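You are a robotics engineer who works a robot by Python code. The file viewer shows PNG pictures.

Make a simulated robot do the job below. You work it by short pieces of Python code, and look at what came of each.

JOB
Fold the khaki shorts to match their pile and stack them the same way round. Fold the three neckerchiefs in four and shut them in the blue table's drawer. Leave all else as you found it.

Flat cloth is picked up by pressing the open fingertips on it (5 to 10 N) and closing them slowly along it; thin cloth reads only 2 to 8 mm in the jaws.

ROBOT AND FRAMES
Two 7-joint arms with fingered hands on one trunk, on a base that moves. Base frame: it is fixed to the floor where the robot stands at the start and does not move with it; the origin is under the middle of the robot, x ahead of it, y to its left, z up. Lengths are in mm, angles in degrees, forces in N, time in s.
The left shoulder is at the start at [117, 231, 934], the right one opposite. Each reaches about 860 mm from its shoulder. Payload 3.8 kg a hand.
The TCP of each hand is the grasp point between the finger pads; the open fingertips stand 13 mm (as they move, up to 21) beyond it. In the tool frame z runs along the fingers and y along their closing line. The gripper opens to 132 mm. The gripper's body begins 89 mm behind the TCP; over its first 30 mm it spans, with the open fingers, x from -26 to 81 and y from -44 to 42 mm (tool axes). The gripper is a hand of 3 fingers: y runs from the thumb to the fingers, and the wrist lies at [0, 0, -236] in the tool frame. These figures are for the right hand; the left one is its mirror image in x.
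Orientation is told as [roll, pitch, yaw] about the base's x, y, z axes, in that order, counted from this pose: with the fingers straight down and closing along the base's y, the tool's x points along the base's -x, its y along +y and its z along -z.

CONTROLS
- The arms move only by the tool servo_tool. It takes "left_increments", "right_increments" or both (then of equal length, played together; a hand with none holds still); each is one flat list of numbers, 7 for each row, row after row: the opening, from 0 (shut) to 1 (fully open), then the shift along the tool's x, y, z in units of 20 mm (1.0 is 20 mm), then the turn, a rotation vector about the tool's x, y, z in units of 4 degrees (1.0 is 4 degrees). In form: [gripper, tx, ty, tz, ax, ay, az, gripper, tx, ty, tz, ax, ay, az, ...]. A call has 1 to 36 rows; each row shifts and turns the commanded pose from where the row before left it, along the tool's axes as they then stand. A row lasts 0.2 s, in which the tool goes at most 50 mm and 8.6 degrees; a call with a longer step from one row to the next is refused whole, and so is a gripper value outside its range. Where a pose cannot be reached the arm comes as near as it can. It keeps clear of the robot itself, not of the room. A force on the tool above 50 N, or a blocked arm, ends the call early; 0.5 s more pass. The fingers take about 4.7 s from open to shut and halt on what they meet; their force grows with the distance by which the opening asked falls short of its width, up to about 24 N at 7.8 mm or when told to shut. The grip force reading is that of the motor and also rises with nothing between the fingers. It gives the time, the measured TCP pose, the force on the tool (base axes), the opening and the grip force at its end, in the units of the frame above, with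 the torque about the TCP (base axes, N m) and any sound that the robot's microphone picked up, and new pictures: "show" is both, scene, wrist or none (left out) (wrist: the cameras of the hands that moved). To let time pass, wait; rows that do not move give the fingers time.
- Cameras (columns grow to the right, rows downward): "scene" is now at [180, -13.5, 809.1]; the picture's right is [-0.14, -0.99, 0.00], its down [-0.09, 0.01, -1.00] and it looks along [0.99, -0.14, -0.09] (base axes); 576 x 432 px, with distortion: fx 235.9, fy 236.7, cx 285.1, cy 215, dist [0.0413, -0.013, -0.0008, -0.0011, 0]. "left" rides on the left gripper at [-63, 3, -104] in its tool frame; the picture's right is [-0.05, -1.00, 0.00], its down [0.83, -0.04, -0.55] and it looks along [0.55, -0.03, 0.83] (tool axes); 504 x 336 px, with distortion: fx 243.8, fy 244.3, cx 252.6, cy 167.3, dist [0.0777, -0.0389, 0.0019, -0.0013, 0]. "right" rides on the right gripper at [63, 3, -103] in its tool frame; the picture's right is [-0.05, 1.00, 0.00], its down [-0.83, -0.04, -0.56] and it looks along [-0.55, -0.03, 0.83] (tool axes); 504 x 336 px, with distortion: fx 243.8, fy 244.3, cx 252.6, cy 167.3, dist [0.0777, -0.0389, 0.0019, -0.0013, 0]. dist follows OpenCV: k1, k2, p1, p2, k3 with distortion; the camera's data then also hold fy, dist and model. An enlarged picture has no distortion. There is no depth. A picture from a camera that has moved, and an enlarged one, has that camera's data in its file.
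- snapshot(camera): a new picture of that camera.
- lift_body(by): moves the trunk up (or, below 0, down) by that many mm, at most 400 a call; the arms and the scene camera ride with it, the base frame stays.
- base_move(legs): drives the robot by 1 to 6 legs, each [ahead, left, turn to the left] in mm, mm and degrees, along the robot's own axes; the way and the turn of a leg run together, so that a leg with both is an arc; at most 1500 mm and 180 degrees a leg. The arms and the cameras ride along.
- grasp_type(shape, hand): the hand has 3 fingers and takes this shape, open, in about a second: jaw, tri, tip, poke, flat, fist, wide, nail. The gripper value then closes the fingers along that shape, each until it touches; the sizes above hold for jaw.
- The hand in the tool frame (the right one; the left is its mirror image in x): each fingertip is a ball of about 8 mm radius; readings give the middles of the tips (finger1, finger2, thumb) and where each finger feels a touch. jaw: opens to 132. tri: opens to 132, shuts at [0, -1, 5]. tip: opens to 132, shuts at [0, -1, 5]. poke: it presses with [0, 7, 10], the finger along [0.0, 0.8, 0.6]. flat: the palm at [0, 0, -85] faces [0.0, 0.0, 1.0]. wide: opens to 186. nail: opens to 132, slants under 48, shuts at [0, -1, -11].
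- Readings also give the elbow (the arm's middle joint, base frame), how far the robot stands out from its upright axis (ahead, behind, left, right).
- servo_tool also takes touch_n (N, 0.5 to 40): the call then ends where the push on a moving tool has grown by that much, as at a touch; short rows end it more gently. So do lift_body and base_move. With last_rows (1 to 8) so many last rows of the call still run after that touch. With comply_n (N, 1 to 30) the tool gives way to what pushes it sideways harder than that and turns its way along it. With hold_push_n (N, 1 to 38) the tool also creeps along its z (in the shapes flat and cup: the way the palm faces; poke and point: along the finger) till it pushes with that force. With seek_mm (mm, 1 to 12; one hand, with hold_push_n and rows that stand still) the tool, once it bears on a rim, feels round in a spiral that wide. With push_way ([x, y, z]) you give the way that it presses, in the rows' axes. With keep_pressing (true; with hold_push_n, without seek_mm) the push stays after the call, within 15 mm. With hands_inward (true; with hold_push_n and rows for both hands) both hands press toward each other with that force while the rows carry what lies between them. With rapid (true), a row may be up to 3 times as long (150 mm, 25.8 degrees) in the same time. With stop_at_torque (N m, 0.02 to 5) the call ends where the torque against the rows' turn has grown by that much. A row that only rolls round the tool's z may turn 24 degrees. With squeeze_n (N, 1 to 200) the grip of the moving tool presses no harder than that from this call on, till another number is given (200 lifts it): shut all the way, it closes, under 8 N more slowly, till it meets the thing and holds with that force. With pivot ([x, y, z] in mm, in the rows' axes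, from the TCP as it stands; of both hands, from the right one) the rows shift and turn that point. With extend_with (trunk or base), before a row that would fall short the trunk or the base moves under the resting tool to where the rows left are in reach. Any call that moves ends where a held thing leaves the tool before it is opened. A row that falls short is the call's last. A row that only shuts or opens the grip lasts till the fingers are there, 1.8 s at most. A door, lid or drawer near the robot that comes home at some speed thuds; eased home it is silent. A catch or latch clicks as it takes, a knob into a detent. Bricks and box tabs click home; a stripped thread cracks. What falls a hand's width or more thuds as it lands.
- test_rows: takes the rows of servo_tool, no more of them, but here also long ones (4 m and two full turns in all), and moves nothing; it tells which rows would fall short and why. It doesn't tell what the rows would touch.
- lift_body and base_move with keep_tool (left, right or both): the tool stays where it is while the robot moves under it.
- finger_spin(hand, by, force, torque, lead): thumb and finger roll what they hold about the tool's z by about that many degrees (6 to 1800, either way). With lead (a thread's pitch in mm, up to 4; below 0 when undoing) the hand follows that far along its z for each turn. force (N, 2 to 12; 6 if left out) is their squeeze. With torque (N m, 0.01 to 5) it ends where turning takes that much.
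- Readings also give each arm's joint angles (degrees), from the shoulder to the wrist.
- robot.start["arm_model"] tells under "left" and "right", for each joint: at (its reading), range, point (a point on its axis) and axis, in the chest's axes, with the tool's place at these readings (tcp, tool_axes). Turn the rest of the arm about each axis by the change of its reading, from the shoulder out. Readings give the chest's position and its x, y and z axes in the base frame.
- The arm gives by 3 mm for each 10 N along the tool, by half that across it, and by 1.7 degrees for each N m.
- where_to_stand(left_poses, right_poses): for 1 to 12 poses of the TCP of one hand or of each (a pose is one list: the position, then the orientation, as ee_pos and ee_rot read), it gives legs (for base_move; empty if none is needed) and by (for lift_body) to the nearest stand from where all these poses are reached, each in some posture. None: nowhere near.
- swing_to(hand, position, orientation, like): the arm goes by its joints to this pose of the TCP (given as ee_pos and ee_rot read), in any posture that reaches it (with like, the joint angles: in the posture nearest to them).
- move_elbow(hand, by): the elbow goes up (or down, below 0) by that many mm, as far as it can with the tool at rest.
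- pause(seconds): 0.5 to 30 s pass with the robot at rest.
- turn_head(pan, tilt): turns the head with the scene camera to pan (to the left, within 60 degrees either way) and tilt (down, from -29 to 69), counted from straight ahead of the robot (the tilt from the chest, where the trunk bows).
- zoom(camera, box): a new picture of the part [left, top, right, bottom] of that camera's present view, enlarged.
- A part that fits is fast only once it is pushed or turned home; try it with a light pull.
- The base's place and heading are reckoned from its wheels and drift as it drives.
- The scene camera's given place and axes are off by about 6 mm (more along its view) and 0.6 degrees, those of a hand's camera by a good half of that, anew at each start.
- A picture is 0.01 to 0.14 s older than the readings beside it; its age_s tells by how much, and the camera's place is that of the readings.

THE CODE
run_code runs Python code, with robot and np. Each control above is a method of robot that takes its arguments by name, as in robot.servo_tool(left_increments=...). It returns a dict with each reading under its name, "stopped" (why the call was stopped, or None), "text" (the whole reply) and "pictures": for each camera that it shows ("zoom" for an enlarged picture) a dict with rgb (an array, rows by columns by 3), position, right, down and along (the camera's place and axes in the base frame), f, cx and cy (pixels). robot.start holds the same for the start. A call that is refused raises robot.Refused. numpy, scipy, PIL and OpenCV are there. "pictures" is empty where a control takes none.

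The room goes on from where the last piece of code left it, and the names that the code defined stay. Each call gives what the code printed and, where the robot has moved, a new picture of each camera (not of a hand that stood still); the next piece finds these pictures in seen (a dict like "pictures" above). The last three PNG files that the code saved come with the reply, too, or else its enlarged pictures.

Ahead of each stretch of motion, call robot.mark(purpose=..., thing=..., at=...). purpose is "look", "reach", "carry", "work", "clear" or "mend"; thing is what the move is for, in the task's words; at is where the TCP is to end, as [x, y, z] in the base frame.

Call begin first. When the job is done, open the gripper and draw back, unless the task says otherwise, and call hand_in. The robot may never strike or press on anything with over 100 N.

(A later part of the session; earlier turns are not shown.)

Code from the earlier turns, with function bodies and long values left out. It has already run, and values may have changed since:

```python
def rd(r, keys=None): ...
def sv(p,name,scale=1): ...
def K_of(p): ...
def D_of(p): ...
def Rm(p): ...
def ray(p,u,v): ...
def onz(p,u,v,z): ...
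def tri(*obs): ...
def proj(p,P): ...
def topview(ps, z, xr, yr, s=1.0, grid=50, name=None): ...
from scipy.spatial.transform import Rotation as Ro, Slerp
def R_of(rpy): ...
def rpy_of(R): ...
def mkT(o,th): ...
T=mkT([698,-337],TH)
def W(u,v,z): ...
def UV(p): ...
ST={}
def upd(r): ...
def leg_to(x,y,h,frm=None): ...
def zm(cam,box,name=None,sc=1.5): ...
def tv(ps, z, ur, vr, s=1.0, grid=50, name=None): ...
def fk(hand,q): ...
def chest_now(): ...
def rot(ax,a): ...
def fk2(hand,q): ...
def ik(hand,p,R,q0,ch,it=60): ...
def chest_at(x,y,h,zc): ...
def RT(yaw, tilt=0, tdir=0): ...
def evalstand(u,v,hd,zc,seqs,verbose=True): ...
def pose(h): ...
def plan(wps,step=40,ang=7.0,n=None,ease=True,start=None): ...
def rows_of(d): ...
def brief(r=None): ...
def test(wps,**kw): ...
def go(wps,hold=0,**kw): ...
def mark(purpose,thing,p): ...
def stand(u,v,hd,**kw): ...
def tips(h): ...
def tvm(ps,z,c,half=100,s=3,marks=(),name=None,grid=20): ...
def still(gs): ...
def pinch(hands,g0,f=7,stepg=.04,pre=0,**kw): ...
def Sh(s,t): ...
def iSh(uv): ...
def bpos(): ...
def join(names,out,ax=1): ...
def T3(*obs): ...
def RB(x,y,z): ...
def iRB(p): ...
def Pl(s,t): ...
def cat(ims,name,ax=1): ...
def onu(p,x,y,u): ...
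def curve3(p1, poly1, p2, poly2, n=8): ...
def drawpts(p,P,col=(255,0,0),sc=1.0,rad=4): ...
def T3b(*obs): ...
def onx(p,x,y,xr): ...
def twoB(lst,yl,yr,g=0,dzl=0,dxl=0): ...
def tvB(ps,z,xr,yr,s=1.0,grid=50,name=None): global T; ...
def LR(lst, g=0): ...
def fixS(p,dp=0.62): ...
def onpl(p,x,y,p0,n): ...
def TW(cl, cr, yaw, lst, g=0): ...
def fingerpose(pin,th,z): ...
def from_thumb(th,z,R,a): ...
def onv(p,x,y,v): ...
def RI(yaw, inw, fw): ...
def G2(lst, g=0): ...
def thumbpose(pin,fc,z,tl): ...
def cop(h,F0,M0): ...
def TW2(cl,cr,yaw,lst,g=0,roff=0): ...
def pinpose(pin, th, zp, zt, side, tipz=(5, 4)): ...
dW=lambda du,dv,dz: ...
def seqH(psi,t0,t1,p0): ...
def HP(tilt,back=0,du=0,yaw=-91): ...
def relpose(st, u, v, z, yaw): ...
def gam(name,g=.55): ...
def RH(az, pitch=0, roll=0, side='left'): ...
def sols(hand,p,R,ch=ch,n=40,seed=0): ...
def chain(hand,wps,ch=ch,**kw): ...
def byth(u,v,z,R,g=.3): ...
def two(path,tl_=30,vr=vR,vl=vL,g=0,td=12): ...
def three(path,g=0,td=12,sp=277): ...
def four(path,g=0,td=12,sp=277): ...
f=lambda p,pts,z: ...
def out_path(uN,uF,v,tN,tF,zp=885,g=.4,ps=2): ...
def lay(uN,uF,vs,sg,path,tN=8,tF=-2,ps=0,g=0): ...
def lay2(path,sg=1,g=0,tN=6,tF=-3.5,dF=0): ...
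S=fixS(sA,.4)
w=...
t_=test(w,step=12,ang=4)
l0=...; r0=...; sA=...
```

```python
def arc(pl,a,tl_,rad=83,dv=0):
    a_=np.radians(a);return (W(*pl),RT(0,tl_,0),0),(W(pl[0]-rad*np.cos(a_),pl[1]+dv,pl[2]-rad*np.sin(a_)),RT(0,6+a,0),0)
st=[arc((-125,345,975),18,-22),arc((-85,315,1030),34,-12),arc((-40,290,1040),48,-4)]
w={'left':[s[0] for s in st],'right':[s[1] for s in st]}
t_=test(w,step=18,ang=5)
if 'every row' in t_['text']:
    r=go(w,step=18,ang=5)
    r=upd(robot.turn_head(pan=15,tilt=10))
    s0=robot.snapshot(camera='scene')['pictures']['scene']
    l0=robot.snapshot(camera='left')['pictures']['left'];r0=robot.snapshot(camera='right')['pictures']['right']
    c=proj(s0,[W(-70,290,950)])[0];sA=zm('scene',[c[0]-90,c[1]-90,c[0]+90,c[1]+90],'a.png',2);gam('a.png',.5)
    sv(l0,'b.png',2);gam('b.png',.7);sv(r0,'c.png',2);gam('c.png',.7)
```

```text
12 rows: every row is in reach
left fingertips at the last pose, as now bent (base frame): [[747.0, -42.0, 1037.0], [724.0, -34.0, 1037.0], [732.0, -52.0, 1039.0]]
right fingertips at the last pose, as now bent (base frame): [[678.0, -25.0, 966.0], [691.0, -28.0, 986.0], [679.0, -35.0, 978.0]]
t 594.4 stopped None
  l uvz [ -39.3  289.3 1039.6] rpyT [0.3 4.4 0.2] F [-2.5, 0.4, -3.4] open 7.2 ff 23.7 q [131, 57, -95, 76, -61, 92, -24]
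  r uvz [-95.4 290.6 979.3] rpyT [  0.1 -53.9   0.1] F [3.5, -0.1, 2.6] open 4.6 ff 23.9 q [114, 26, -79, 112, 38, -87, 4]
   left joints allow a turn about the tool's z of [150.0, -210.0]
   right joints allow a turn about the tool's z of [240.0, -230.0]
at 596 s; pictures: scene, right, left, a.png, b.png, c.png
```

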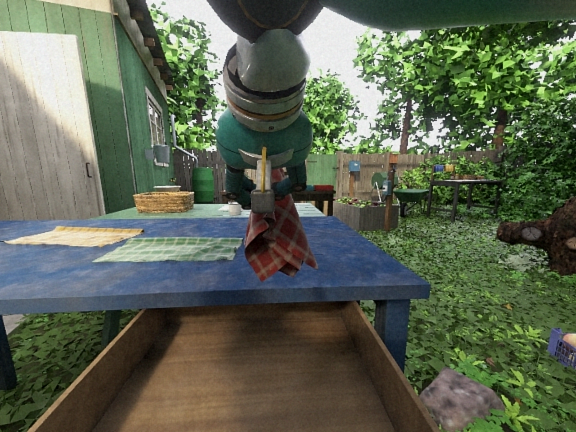

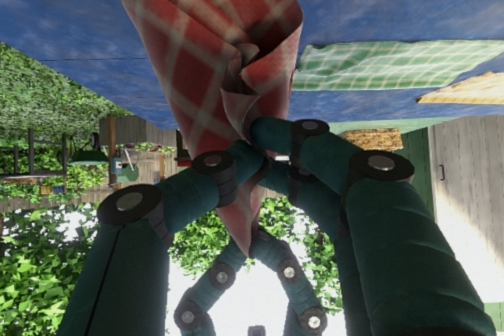

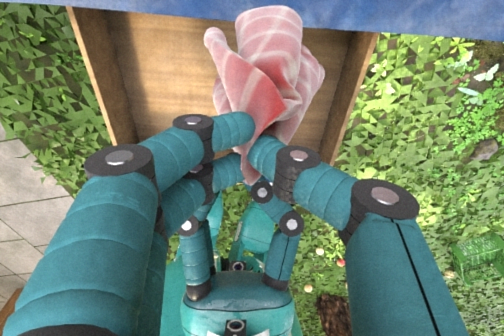

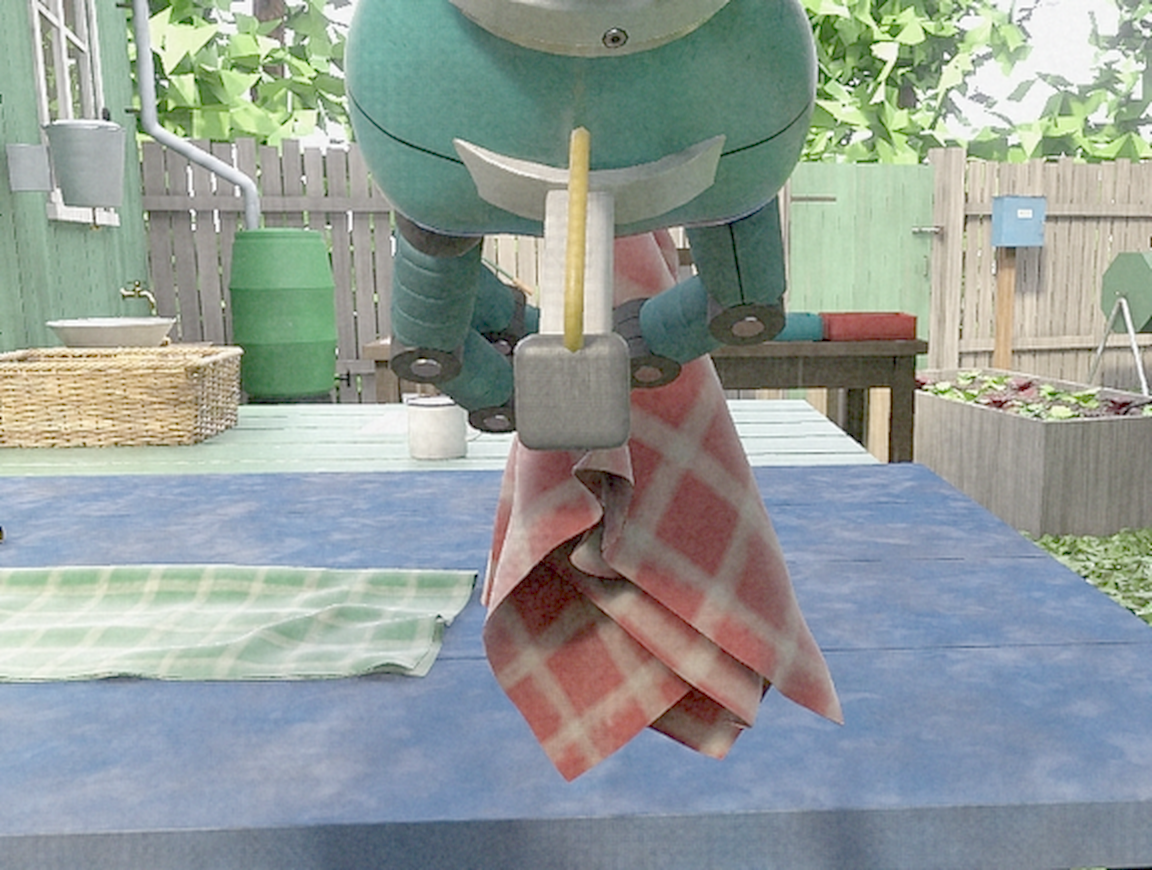

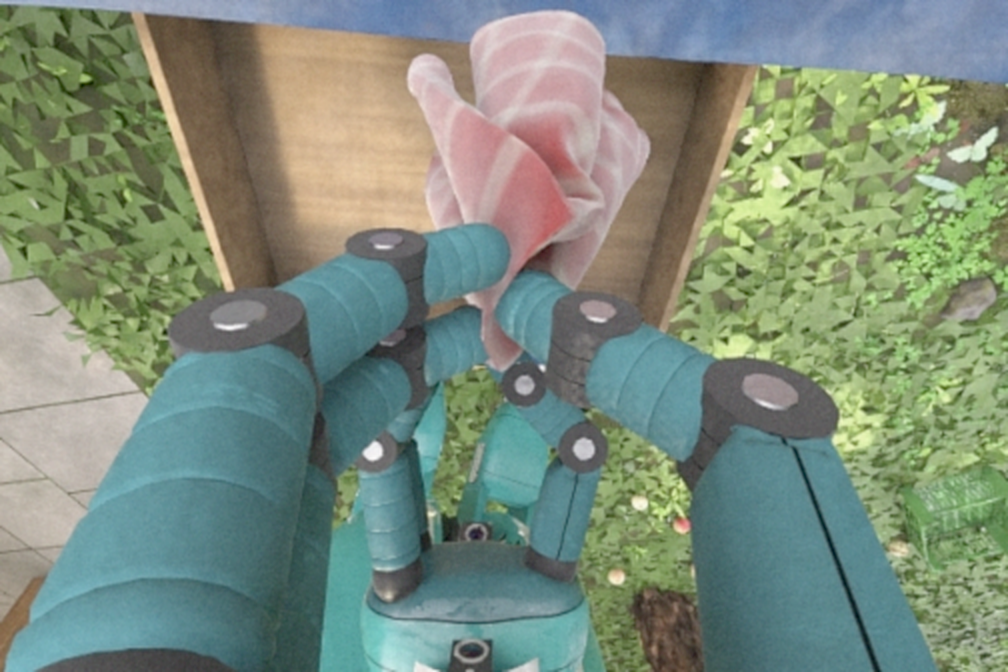

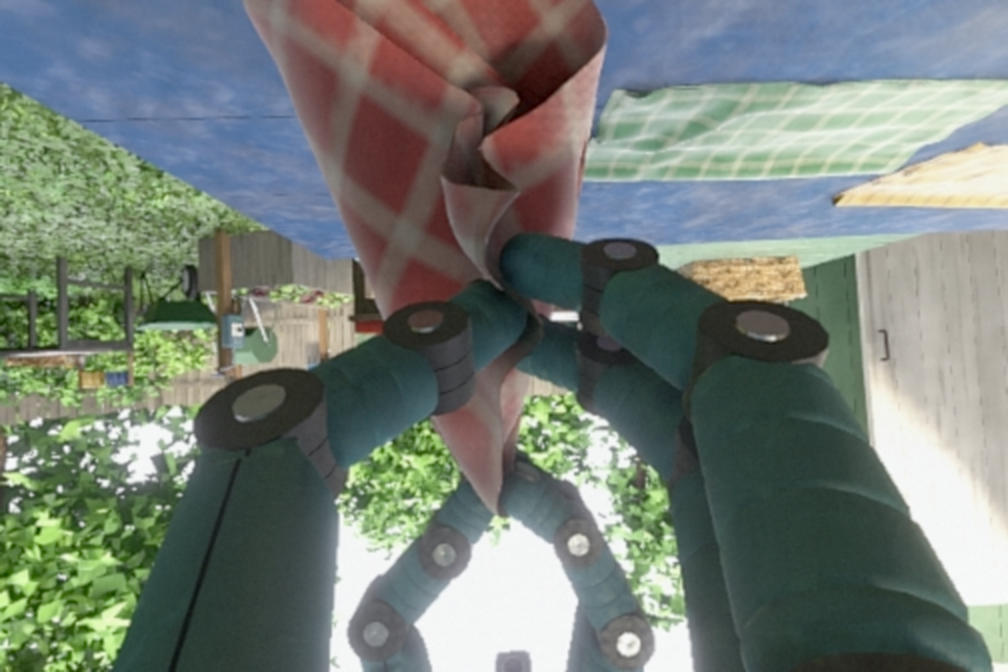

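```python
pr,Rr=pose('right')
K=W(-110,345,1060)
def RHr(az,pitch=0,roll=0): return RH(az,pitch,roll,side='right')
for yaw in (-110,-125):
    az=yaw+180
    Rg=RHr(az,5);g=K+dW(25*np.cos(np.radians(yaw)),25*np.sin(np.radians(yaw)),-125)
    print(yaw,[s for s in sols('right',g,Rg,ch=chest_at(*W(*bpos()[:2],0)[:2],bpos()[2]+T['th'],1118),n=10)][:4])
print(np.degrees(np.linalg.norm(Ro.from_matrix(Rg@Rr.T).as_rotvec())))
print(ST['right_joint angles'])
```

```text
-110 [(0, array([ 58.,  21., -33.,  94.,  98., -45.,  35.]), array([-454.,  -35.,  875.]), np.float64(44.0)), (1, array([  53.,   10.,  -22.,   94.,  -93.,   58., -144.]), array([-465.,   16.,  848.]), np.float64(28.0)), (4, array([ 50., -21.,  10.,  94.,  59., -90.,  26.]), array([-469.,  175.,  852.]), np.float64(2.0)), (5, array([  76.,   38.,  -63.,   95.,  -37.,   21., -170.]), array([-415., -106.,  974.]), np.float64(2.0))]
-125 [(0, array([ 50.,  19., -35., 108.,  65., -36.,  62.]), array([-491.,  -23.,  846.]), np.float64(36.0)), (1, array([  49.,   18.,  -33.,  108., -115.,   37., -119.]), array([-493.,  -16.,  842.]), np.float64(36.0)), (4, array([ 37., -21.,  -3., 107.,  51., -75.,  34.]), array([-524.,  187.,  827.]), np.float64(2.0)), (5, array([  81.,   42.,  -75.,  109.,  -33.,   -9., -170.]), array([-412., -121., 1001.]), np.float64(2.0))]
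161.3515667985202
[113.7, 26.3, -78.6, 112.1, 37.5, -86.6, 4.0]
at 596 s; pictures: none, as the robot has not moved
```

```python
ch=chest_at(*W(*bpos()[:2],0)[:2],bpos()[2]+T['th'],ST['chest position'][2]);print(ST['chest position'],bpos(),ST['left_joint angles'])
for roll in (0,180):
  for (p,az) in [((-130,270,945),-65),((-130,270,945),-90),((-110,250,945),-45),((-110,230,945),-20)]:
    print(roll,p,az)
    for s in sols('left',W(*p),RH(az,10,roll),ch=ch,n=10)[:4]: print('    ',s)
```

```text
[211.8, 126.4, 1116.2] [-616.3  333.4  -20.5] [131.3, 56.8, -95.1, 76.7, -61.1, 92.0, -24.3]
0 (-130, 270, 945) -65
     (0, array([  29.,   66.,  -24.,  137., -161.,   24.,  -48.]), array([-302.,  770.,  961.]), np.float64(3.0))
     (1, array([  21.,   25.,    2.,  136., -126.,   53., -107.]), array([-404.,  647.,  811.]), np.float64(8.0))
     (2, array([ 122.,   77., -140.,  138.,  123.,   52.,   52.]), array([-188.,  674., 1211.]), np.float64(6.0))
     (4, array([ 33., -21.,  31., 137.,  48., -94.,  40.]), array([-460.,  407.,  813.]), np.float64(2.0))
0 (-130, 270, 945) -90
     (0, array([  93.,   88., -100.,  120., -132.,  -26.,  -63.]), array([-217.,  736., 1153.]), np.float64(24.0))
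     (1, array([  32.,   20.,   14.,  118.,  -94.,   78., -134.]), array([-354.,  600.,  814.]), np.float64(26.0))
     (2, array([ 125.,   78., -141.,  119.,   70.,   42.,  100.]), array([-193.,  679., 1220.]), np.float64(6.0))
     (4, array([  43.,   -4.,   35.,  119.,   71., -106.,   40.]), array([-369.,  459.,  812.]), np.float64(9.0))
0 (-110, 250, 945) -45
     (0, array([  21.,   -8.,   -1.,  140., -162.,   62., -111.]), array([-486.,  488.,  788.]), np.float64(2.0))
     (1, array([  21.,   -7.,   -1.,  140., -162.,   62., -111.]), array([-486.,  489.,  788.]), np.float64(2.0))
     (2, array([ 50.,  62., -50., 141., -15., -59., 166.]), array([-239.,  711.,  966.]), np.float64(3.0))
     (4, array([ 21., -21.,   6., 140.,  20., -67.,  54.]), array([-514.,  425.,  807.]), np.float64(2.0))
0 (-110, 230, 945) -20
     (0, array([ 132.,   29., -131.,  135., -161.,  107.,   64.]), array([-182.,  402., 1230.]), np.float64(3.0))
     (2, array([  67.,   41.,  -67.,  135.,  -25., -103.,  170.]), array([-198.,  574.,  939.]), np.float64(2.0))
     (4, array([ 27.,   1., -30., 133., -40., -67., 118.]), array([-442.,  503.,  788.]), np.float64(11.0))
     (5, array([  87.,   46.,  -87.,  135.,  -14., -110., -170.]), array([-154.,  548., 1030.]), np.float64(2.0))
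180 (-130, 270, 945) -65
     (0, array([ 61.,  85., -66., 138., -36., -28.,  19.]), array([-240.,  762., 1087.]), np.float64(6.0))
     (1, array([-48., 145.,  33., 132., -56., -54.,  62.]), array([-213.,  651., 1232.]), np.float64(2.0))
     (2, array([ 123.,   76., -142.,  138.,  -57.,  -53.,   53.]), array([-187.,  669., 1215.]), np.float64(5.0))
     (5, array([ 21.,  36.,  -4., 136.,  51., -44., -97.]), array([-380.,  694.,  840.]), np.float64(8.0))
180 (-130, 270, 945) -90
     (0, array([ 63.,  86., -62., 120.,  16.,  19., -34.]), array([-237.,  760., 1095.]), np.float64(24.0))
     (1, array([ 35.,  66., -20., 119., -55.,  29.,  29.]), array([-281.,  760.,  973.]), np.float64(25.0))
     (2, array([ 119.,   82., -133.,  119.,   66.,   38.,  -77.]), array([-198.,  695., 1205.]), np.float64(14.0))
     (5, array([ 81.,  88., -85., 120.,  38.,  23., -54.]), array([-224.,  747., 1131.]), np.float64(24.0))
180 (-110, 250, 945) -45
     (0, array([ 118.,   63., -129.,  141.,  -27.,  -80.,   39.]), array([-154.,  598., 1189.]), np.float64(3.0))
     (3, array([ 53.,  64., -54., 141., 162.,  60., 170.]), array([-231.,  710.,  979.]), np.float64(2.0))
     (5, array([  21.,  -13.,    2.,  140.,   19.,  -64., -117.]), array([-499.,  462.,  794.]), np.float64(4.0))
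     (7, array([  21.,   -2.,   -3.,  140.,   16.,  -60., -105.]), array([-473.,  513.,  785.]), np.float64(4.0))
180 (-110, 230, 945) -20
     (3, array([ 17., -19., -22., 133., 142.,  52.,  98.]), array([-533.,  434.,  806.]), np.float64(4.0))
     (5, array([ 16., -21., -22., 133., -37., -51., -85.]), array([-541.,  426.,  811.]), np.float64(2.0))
     (7, array([ 23.,  -7., -26., 133., -40., -61., -70.]), array([-482.,  476.,  790.]), np.float64(11.0))
     (8, array([ 35.,  13., -36., 134., -39., -77., -49.]), array([-374.,  540.,  800.]), np.float64(10.0))
at 596 s; pictures: none, as the robot has not moved
```

```python
pl,Rl=pose('left');pr,Rr=pose('right')
RLp=RH(-90,10,180);RRh=RT(-90,15,90)
sl=Slerp([0,1],Ro.from_matrix([Rl,RLp]));sr=Slerp([0,1],Ro.from_matrix([Rr,RRh]))
w={'left':[(W(-25,315,1070),sl(.12).as_matrix(),.3),(W(-45,400,1050),sl(.5).as_matrix(),.5),(W(-125,410,965),RLp,.6)],
   'right':[(W(-105,283,995),sr(.12).as_matrix(),0),(W(-122,268,1055),sr(.5).as_matrix(),0),(W(-130,255,1100),RRh,0)]}
t_=test(w,step=25)
if 'every row' in t_['text']:
    mark('mend','red neckerchief',W(-130,275,950))
    r=go({'left':[(pl+dW(-1,0,-1),Rl,.3)]},n=1,hold=3)
    r=go(w,step=25)
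    s0=robot.snapshot(camera='scene')['pictures']['scene']
    l0=robot.snapshot(camera='left')['pictures']['left'];r0=robot.snapshot(camera='right')['pictures']['right']
    sv(s0,'a.png',2);gam('a.png',.55);sv(l0,'b.png',2);gam('b.png',.7);sv(r0,'c.png',2);gam('c.png',.7)
```

```text
18 rows: every row is in reach
left fingertips at the last pose, as now bent (base frame): [[675.0, 93.0, 953.0], [672.0, 88.0, 976.0], [687.0, 90.0, 965.0]]
right fingertips at the last pose, as now bent (base frame): [[646.0, -46.0, 1098.0], [640.0, -69.0, 1093.0], [633.0, -56.0, 1099.0]]
t 597.0 stopped None
  l uvz [ -39.6  289.5 1039.8] rpyT [0.2 4.4 0.2] F [-0.2, -0.4, -0.6] open 41.4 ff 0.1 q [131, 57, -95, 76, -61, 92, -24]
  r uvz [-96.1 290.4 977.7] rpyT [  0.  -53.8   0.1] F [1.3, 0.4, 0.1] open 4.6 ff 24.5 q [114, 26, -79, 112, 38, -87, 4]
   left_mean force [-0.47, -0.33, -1.04]
   right_mean force [1.75, 0.55, 0.24]
   left joints allow a turn about the tool's z of [150.0, -210.0]
t 601.1 stopped None
  l uvz [-125.   411.   963.8] rpyT [-3.1 80.  86.8] F [-0.6, -0.4, -0.7] open 77.1 ff 0.0 q [86, 107, -98, 117, 26, 46, -46]
  r uvz [-130.   255.4 1099.7] rpyT [  0.3  15.1 -89.7] F [-0.8, -0.1, -0.2] open 3.5 ff 23.7 q [121, 26, -52, 69, 101, -103, 54]
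   left joints allow a turn about the tool's z of [120.0, -220.0]
   right joints allow a turn about the tool's z of [120.0, -220.0]
at 602 s; pictures: scene, right, left, a.png, b.png, c.png
```

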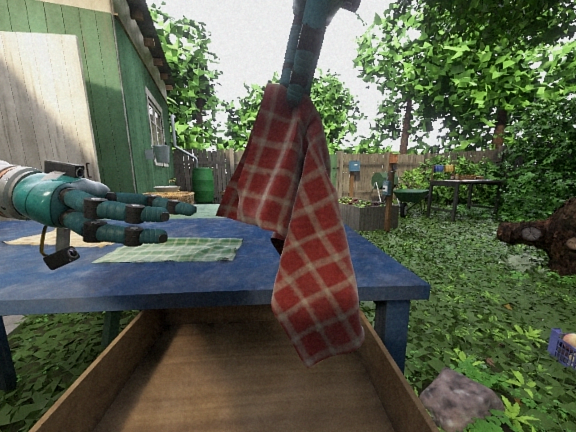

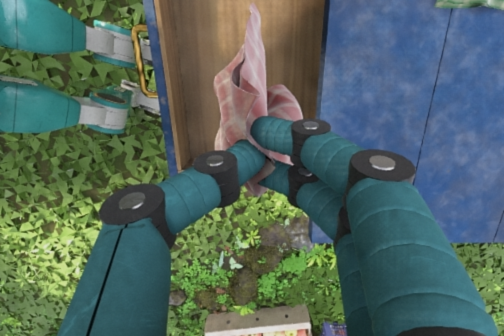

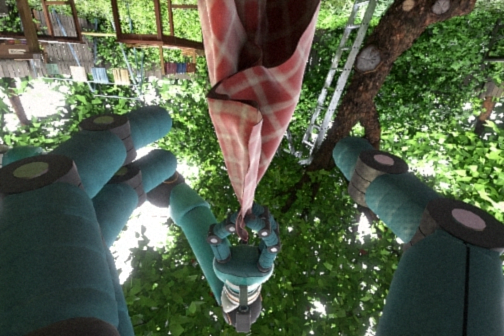

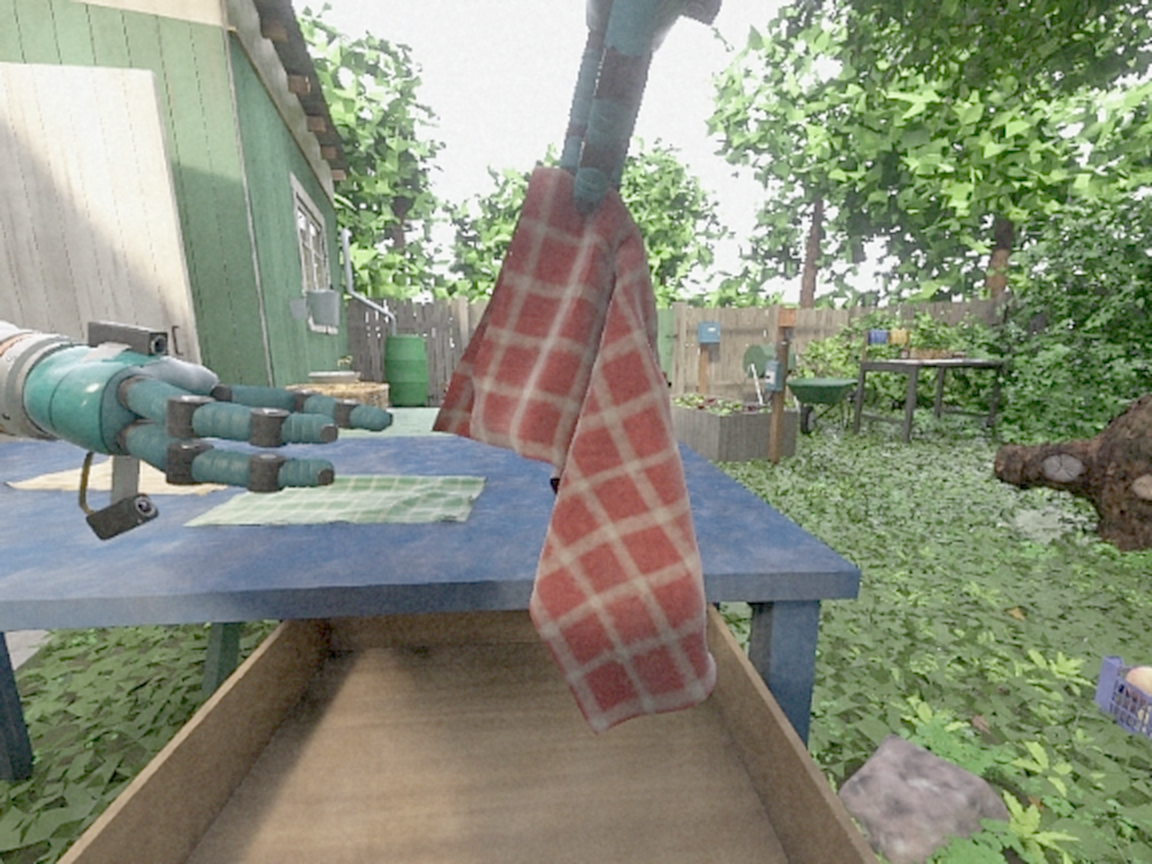

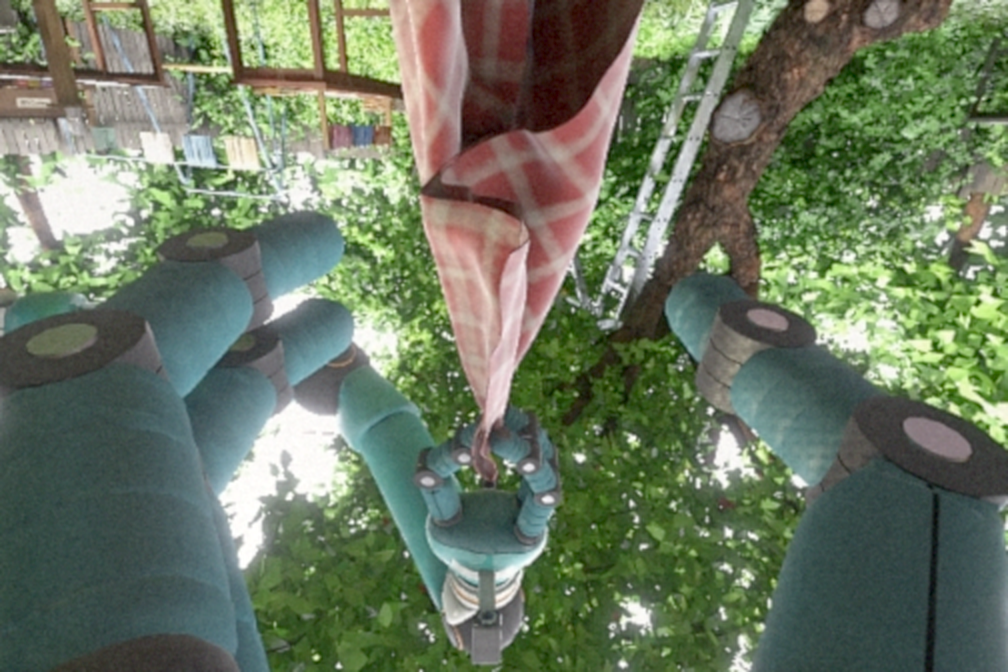

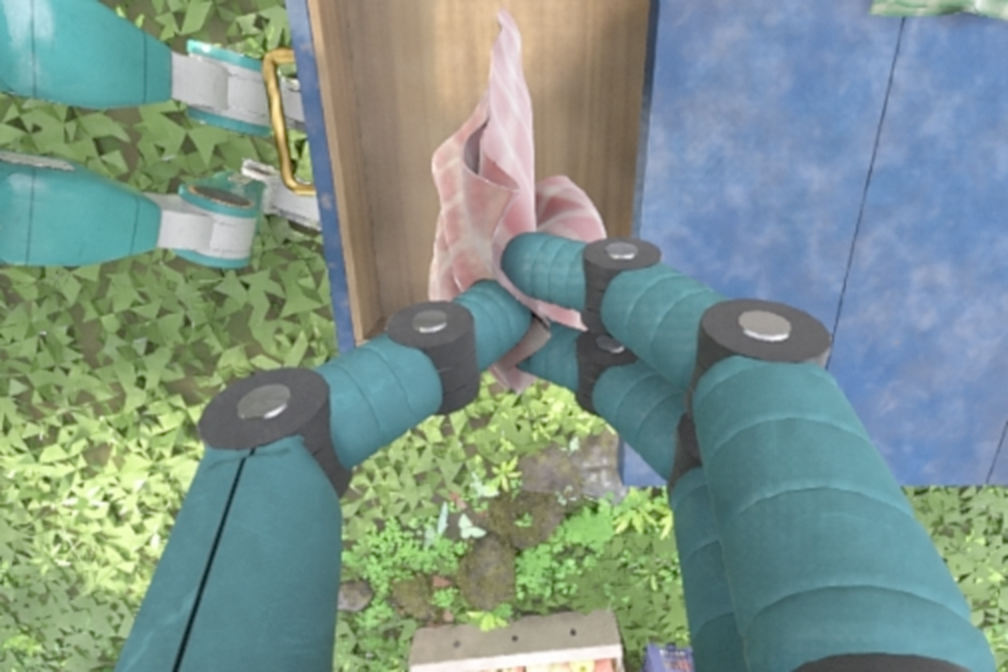

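```python
sA=zm('scene',[200,150,310,240],'a.png',2);gam('a.png',.5)
lA=zm('left',[180,40,320,170],'b.png',2.2);gam('b.png',.6)
rA=zm('right',[200,0,300,110],'c.png',2.2);gam('c.png',.9)
print(sA['rgb'].shape,lA['rgb'].shape,rA['rgb'].shape)
```

```text
(435, 576, 3) (332, 504, 3) (332, 504, 3)
at 603 s; pictures: a.png, b.png, c.png
```

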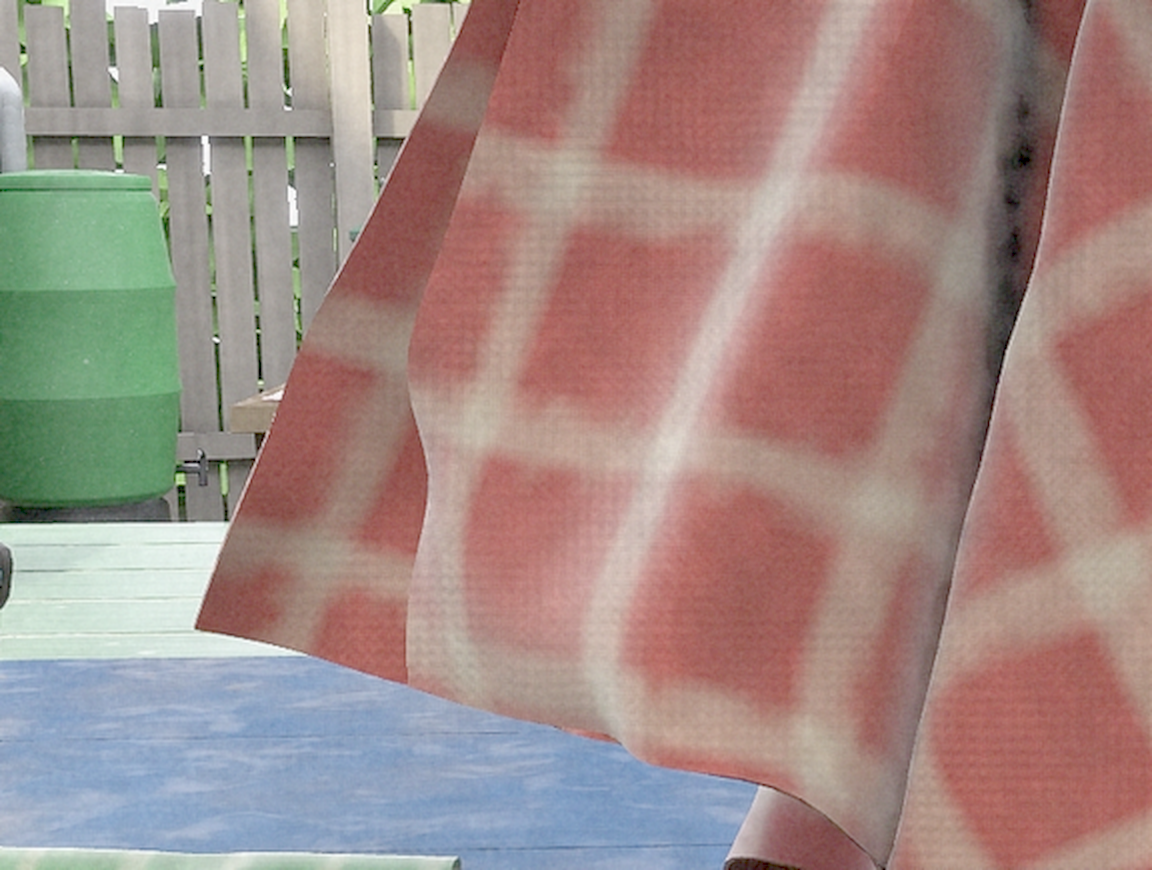

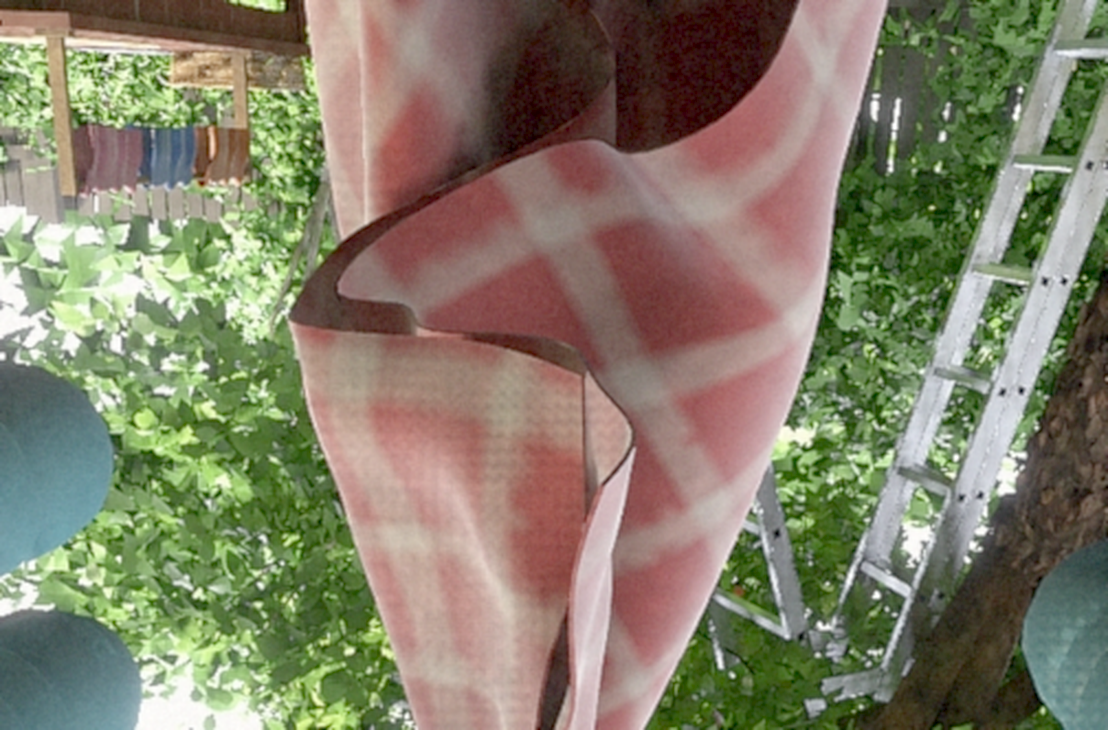

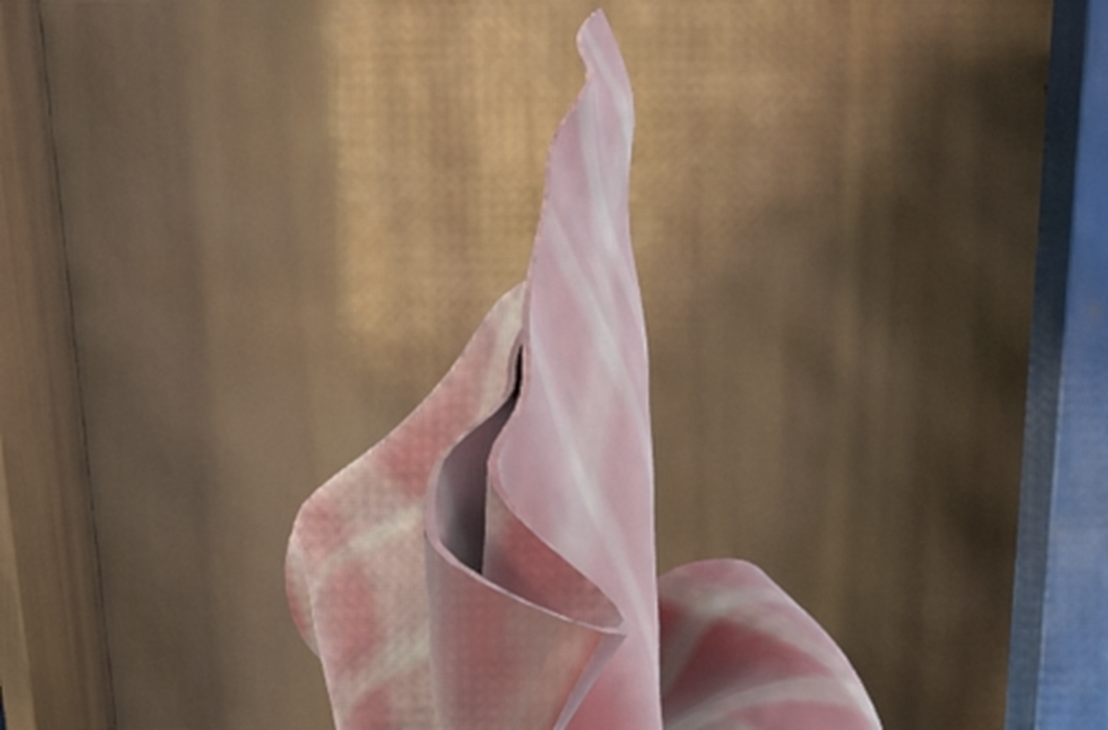

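```python
S=fixS(sA,.4)
print('D',T3((S,196/2,628/2),(lA,632/2.2,437/2.2)),T3((rA,600/2.2,9/2.2),(lA,632/2.2,437/2.2)))
print('A',T3((S,408/2,680/2),(lA,585/2.2,372/2.2)))
print('apex',T3((S,625/2,747/2),(lA,290/2.2,320/2.2)),T3((rA,300/2.2,510/2.2),(lA,290/2.2,320/2.2)))
print('behind',T3((S,770/2,785/2),(lA,440/2.2,190/2.2)))
S0=fixS(s0,.4);print('bottom',onu(S0,600/2,730/2,-165),'tips',proj(S0,tips('left'))*2,proj(S0,tips('right'))*2)
```

```text
D (array([-116. ,  349.9,  957.1]), [0.6, 0.6]) (array([-119.8,  359.5,  955.5]), [3.4, 3.4])
A (array([-121.9,  322.1,  952.4]), [2.3, 2.3])
apex (array([-168.8,  293.1,  952.3]), [1.2, 1.2]) (array([-168.8,  297.9,  953. ]), [1.2, 1.2])
behind (array([-145.2,  275.4,  937.2]), [3.3, 3.3])
bottom [-165.   247.   775.9] tips [[291.36673563 462.48606482]
 [296.70170691 414.59923095]
 [359.13940281 411.67532245]] [[559.99454092 189.65193956]
 [598.58046247 202.45484999]
 [583.52832034 183.25171964]]
at 603 s; pictures: none, as the robot has not moved
```

```python
RLg=RH(-90,18,180)
w={'left':[(W(-140,345,980),RH(-90,15,180),.6),(W(-143,302,976),RLg,.6)]}
test(w,step=25)
r=go(w,step=25)
r=go({'left':[(W(-143,302,976),RLg,.095)]},n=1,hold=0)
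r=upd(robot.servo_tool(left_increments=still([.095]*3)));print(ST['left_opening'])
sA=zm('scene',[170,130,320,250],'a.png',2);gam('a.png',.5)
l0=robot.snapshot(camera='left')['pictures']['left'];r0=robot.snapshot(camera='right')['pictures']['right']
sv(l0,'b.png',2);gam('b.png',.6);rA=zm('right',[170,0,330,130],'c.png',2);gam('c.png',.9)
```

```text
6 rows: every row is in reach
left fingertips at the last pose, as now bent (base frame): [[591.0, 2.0, 964.0], [589.0, -5.0, 986.0], [683.0, -25.0, 975.0]]
t 605.0 stopped None
  l uvz [-142.4  301.6  976.4] rpyT [ 0.  72.3 90.1] F [-0.1, -0.7, -0.4] open 77.1 ff 0.0 q [97, 97, -96, 127, 21, 19, -32]
  r uvz [-129.9  255.6 1099.4] rpyT [  0.4  15.  -89.6] F [-0.6, 0.2, -0.4] open 3.5 ff 24.4 q [121, 26, -52, 69, 101, -103, 54]
   left joints allow a turn about the tool's z of [220.0, -230.0]
t 605.7 stopped None
  l uvz [-142.5  301.6  976.1] rpyT [ 1.4 71.7 91.5] F [0.0, -0.6, -0.4] open 44.2 ff 0.1 q [98, 97, -97, 127, 20, 19, -30]
  r uvz [-129.8  255.4 1099.4] rpyT [  0.4  15.  -89.6] F [-1.0, 0.3, -0.3] open 3.5 ff 23.6 q [121, 26, -52, 69, 101, -103, 54]
   left joints allow a turn about the tool's z of [220.0, -230.0]
9.1
at 610 s; pictures: scene, left, a.png, b.png, c.png
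```

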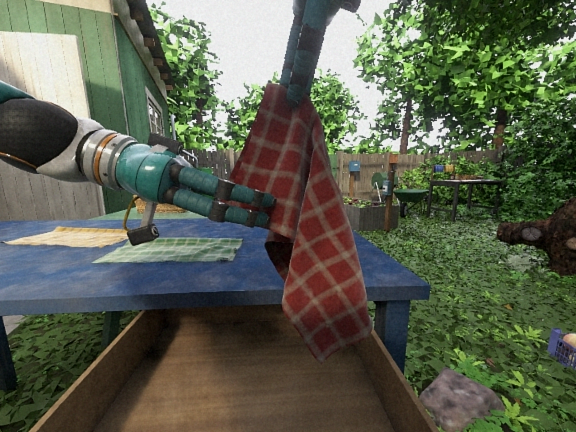

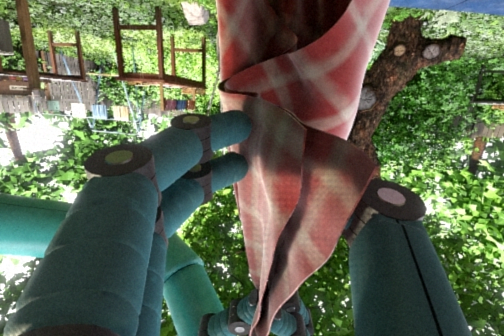

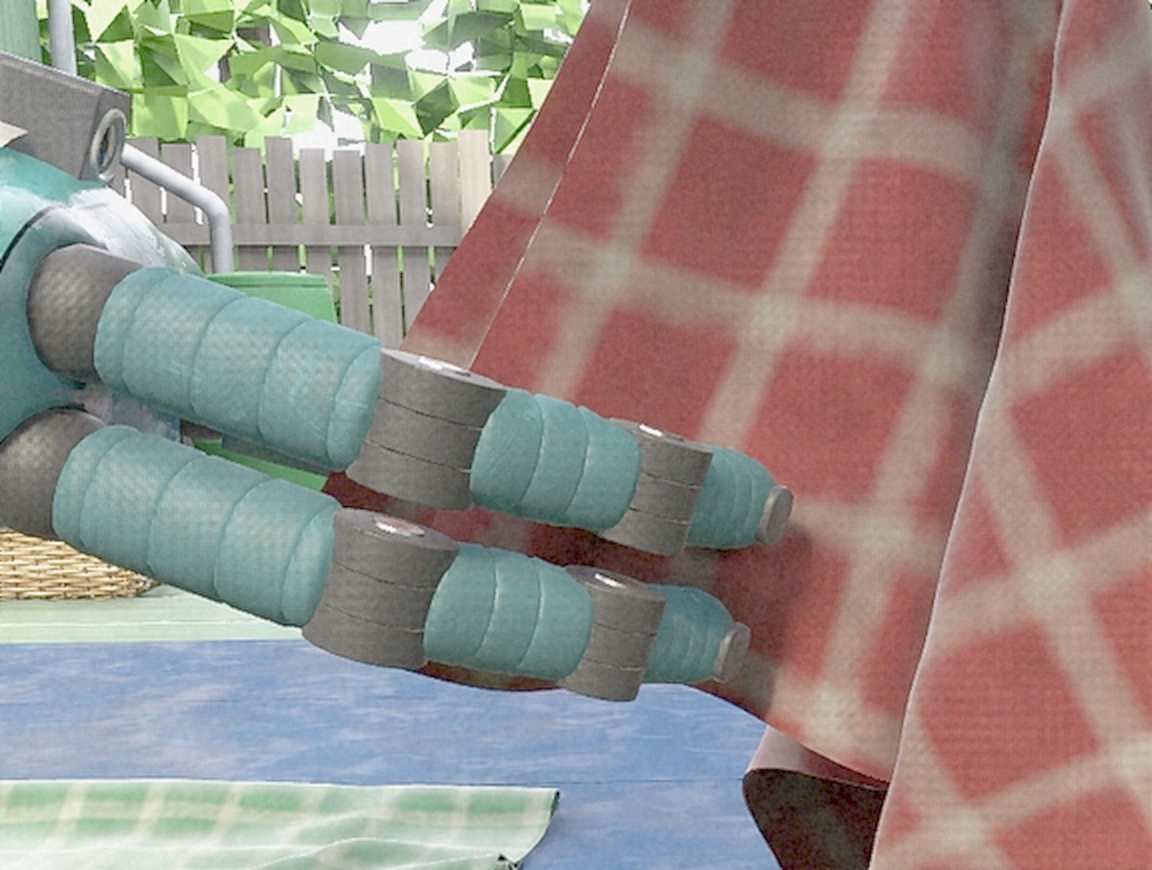

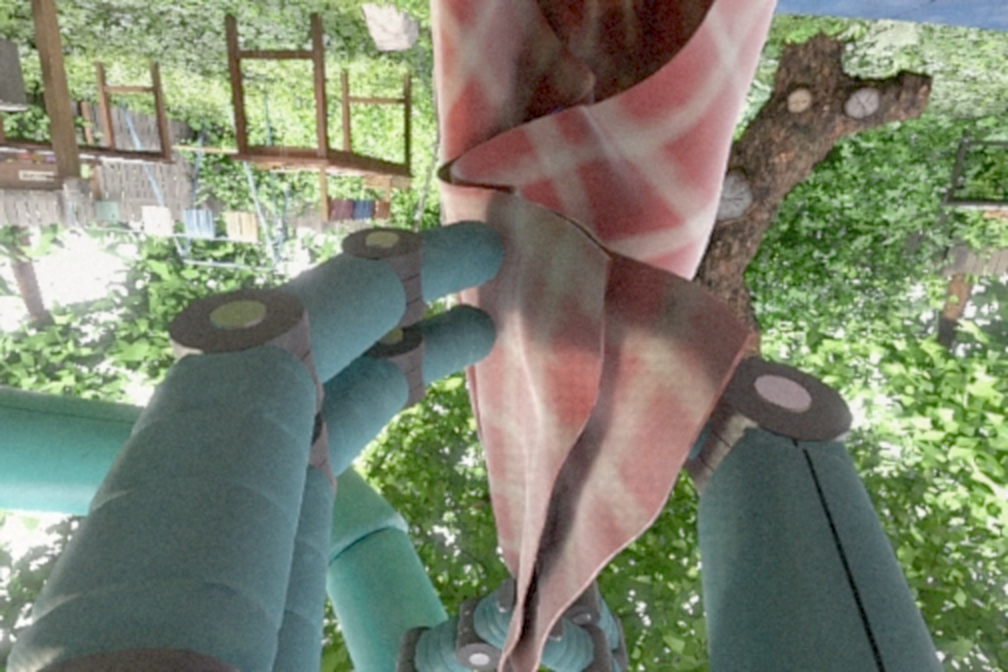

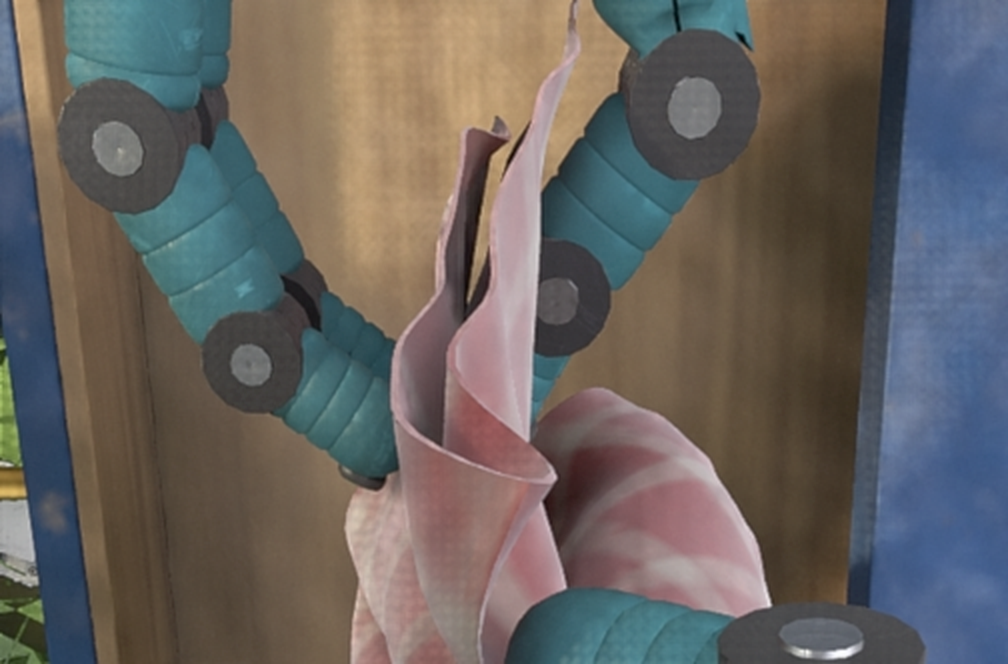

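```python
r=go({'left':[(W(-118,312,979),RH(-92,18,180),.095),(W(-110,328,983),RH(-95,19,180),.095)]},step=8)
sA=zm('scene',[170,130,320,250],'a.png',2);gam('a.png',.5)
l0=robot.snapshot(camera='left')['pictures']['left'];r0=robot.snapshot(camera='right')['pictures']['right']
sv(l0,'b.png',2);gam('b.png',.6);rA=zm('right',[190,0,350,130],'c.png',2);gam('c.png',.9)
```

```text
t 611.7 stopped None
  l uvz [-110.9  328.6  982.4] rpyT [-0.7 71.2 84.4] F [-0.5, -0.1, -0.1] open 6.6 ff 0.3 q [102, 97, -101, 116, 9, 34, -21]
  r uvz [-129.9  255.3 1099.6] rpyT [  0.4  15.  -89.6] F [-0.6, 0.2, -0.4] open 3.5 ff 23.8 q [121, 26, -52, 69, 101, -103, 54]
   left joints allow a turn about the tool's z of [220.0, -210.0]
at 612 s; pictures: scene, left, a.png, b.png, c.png
```

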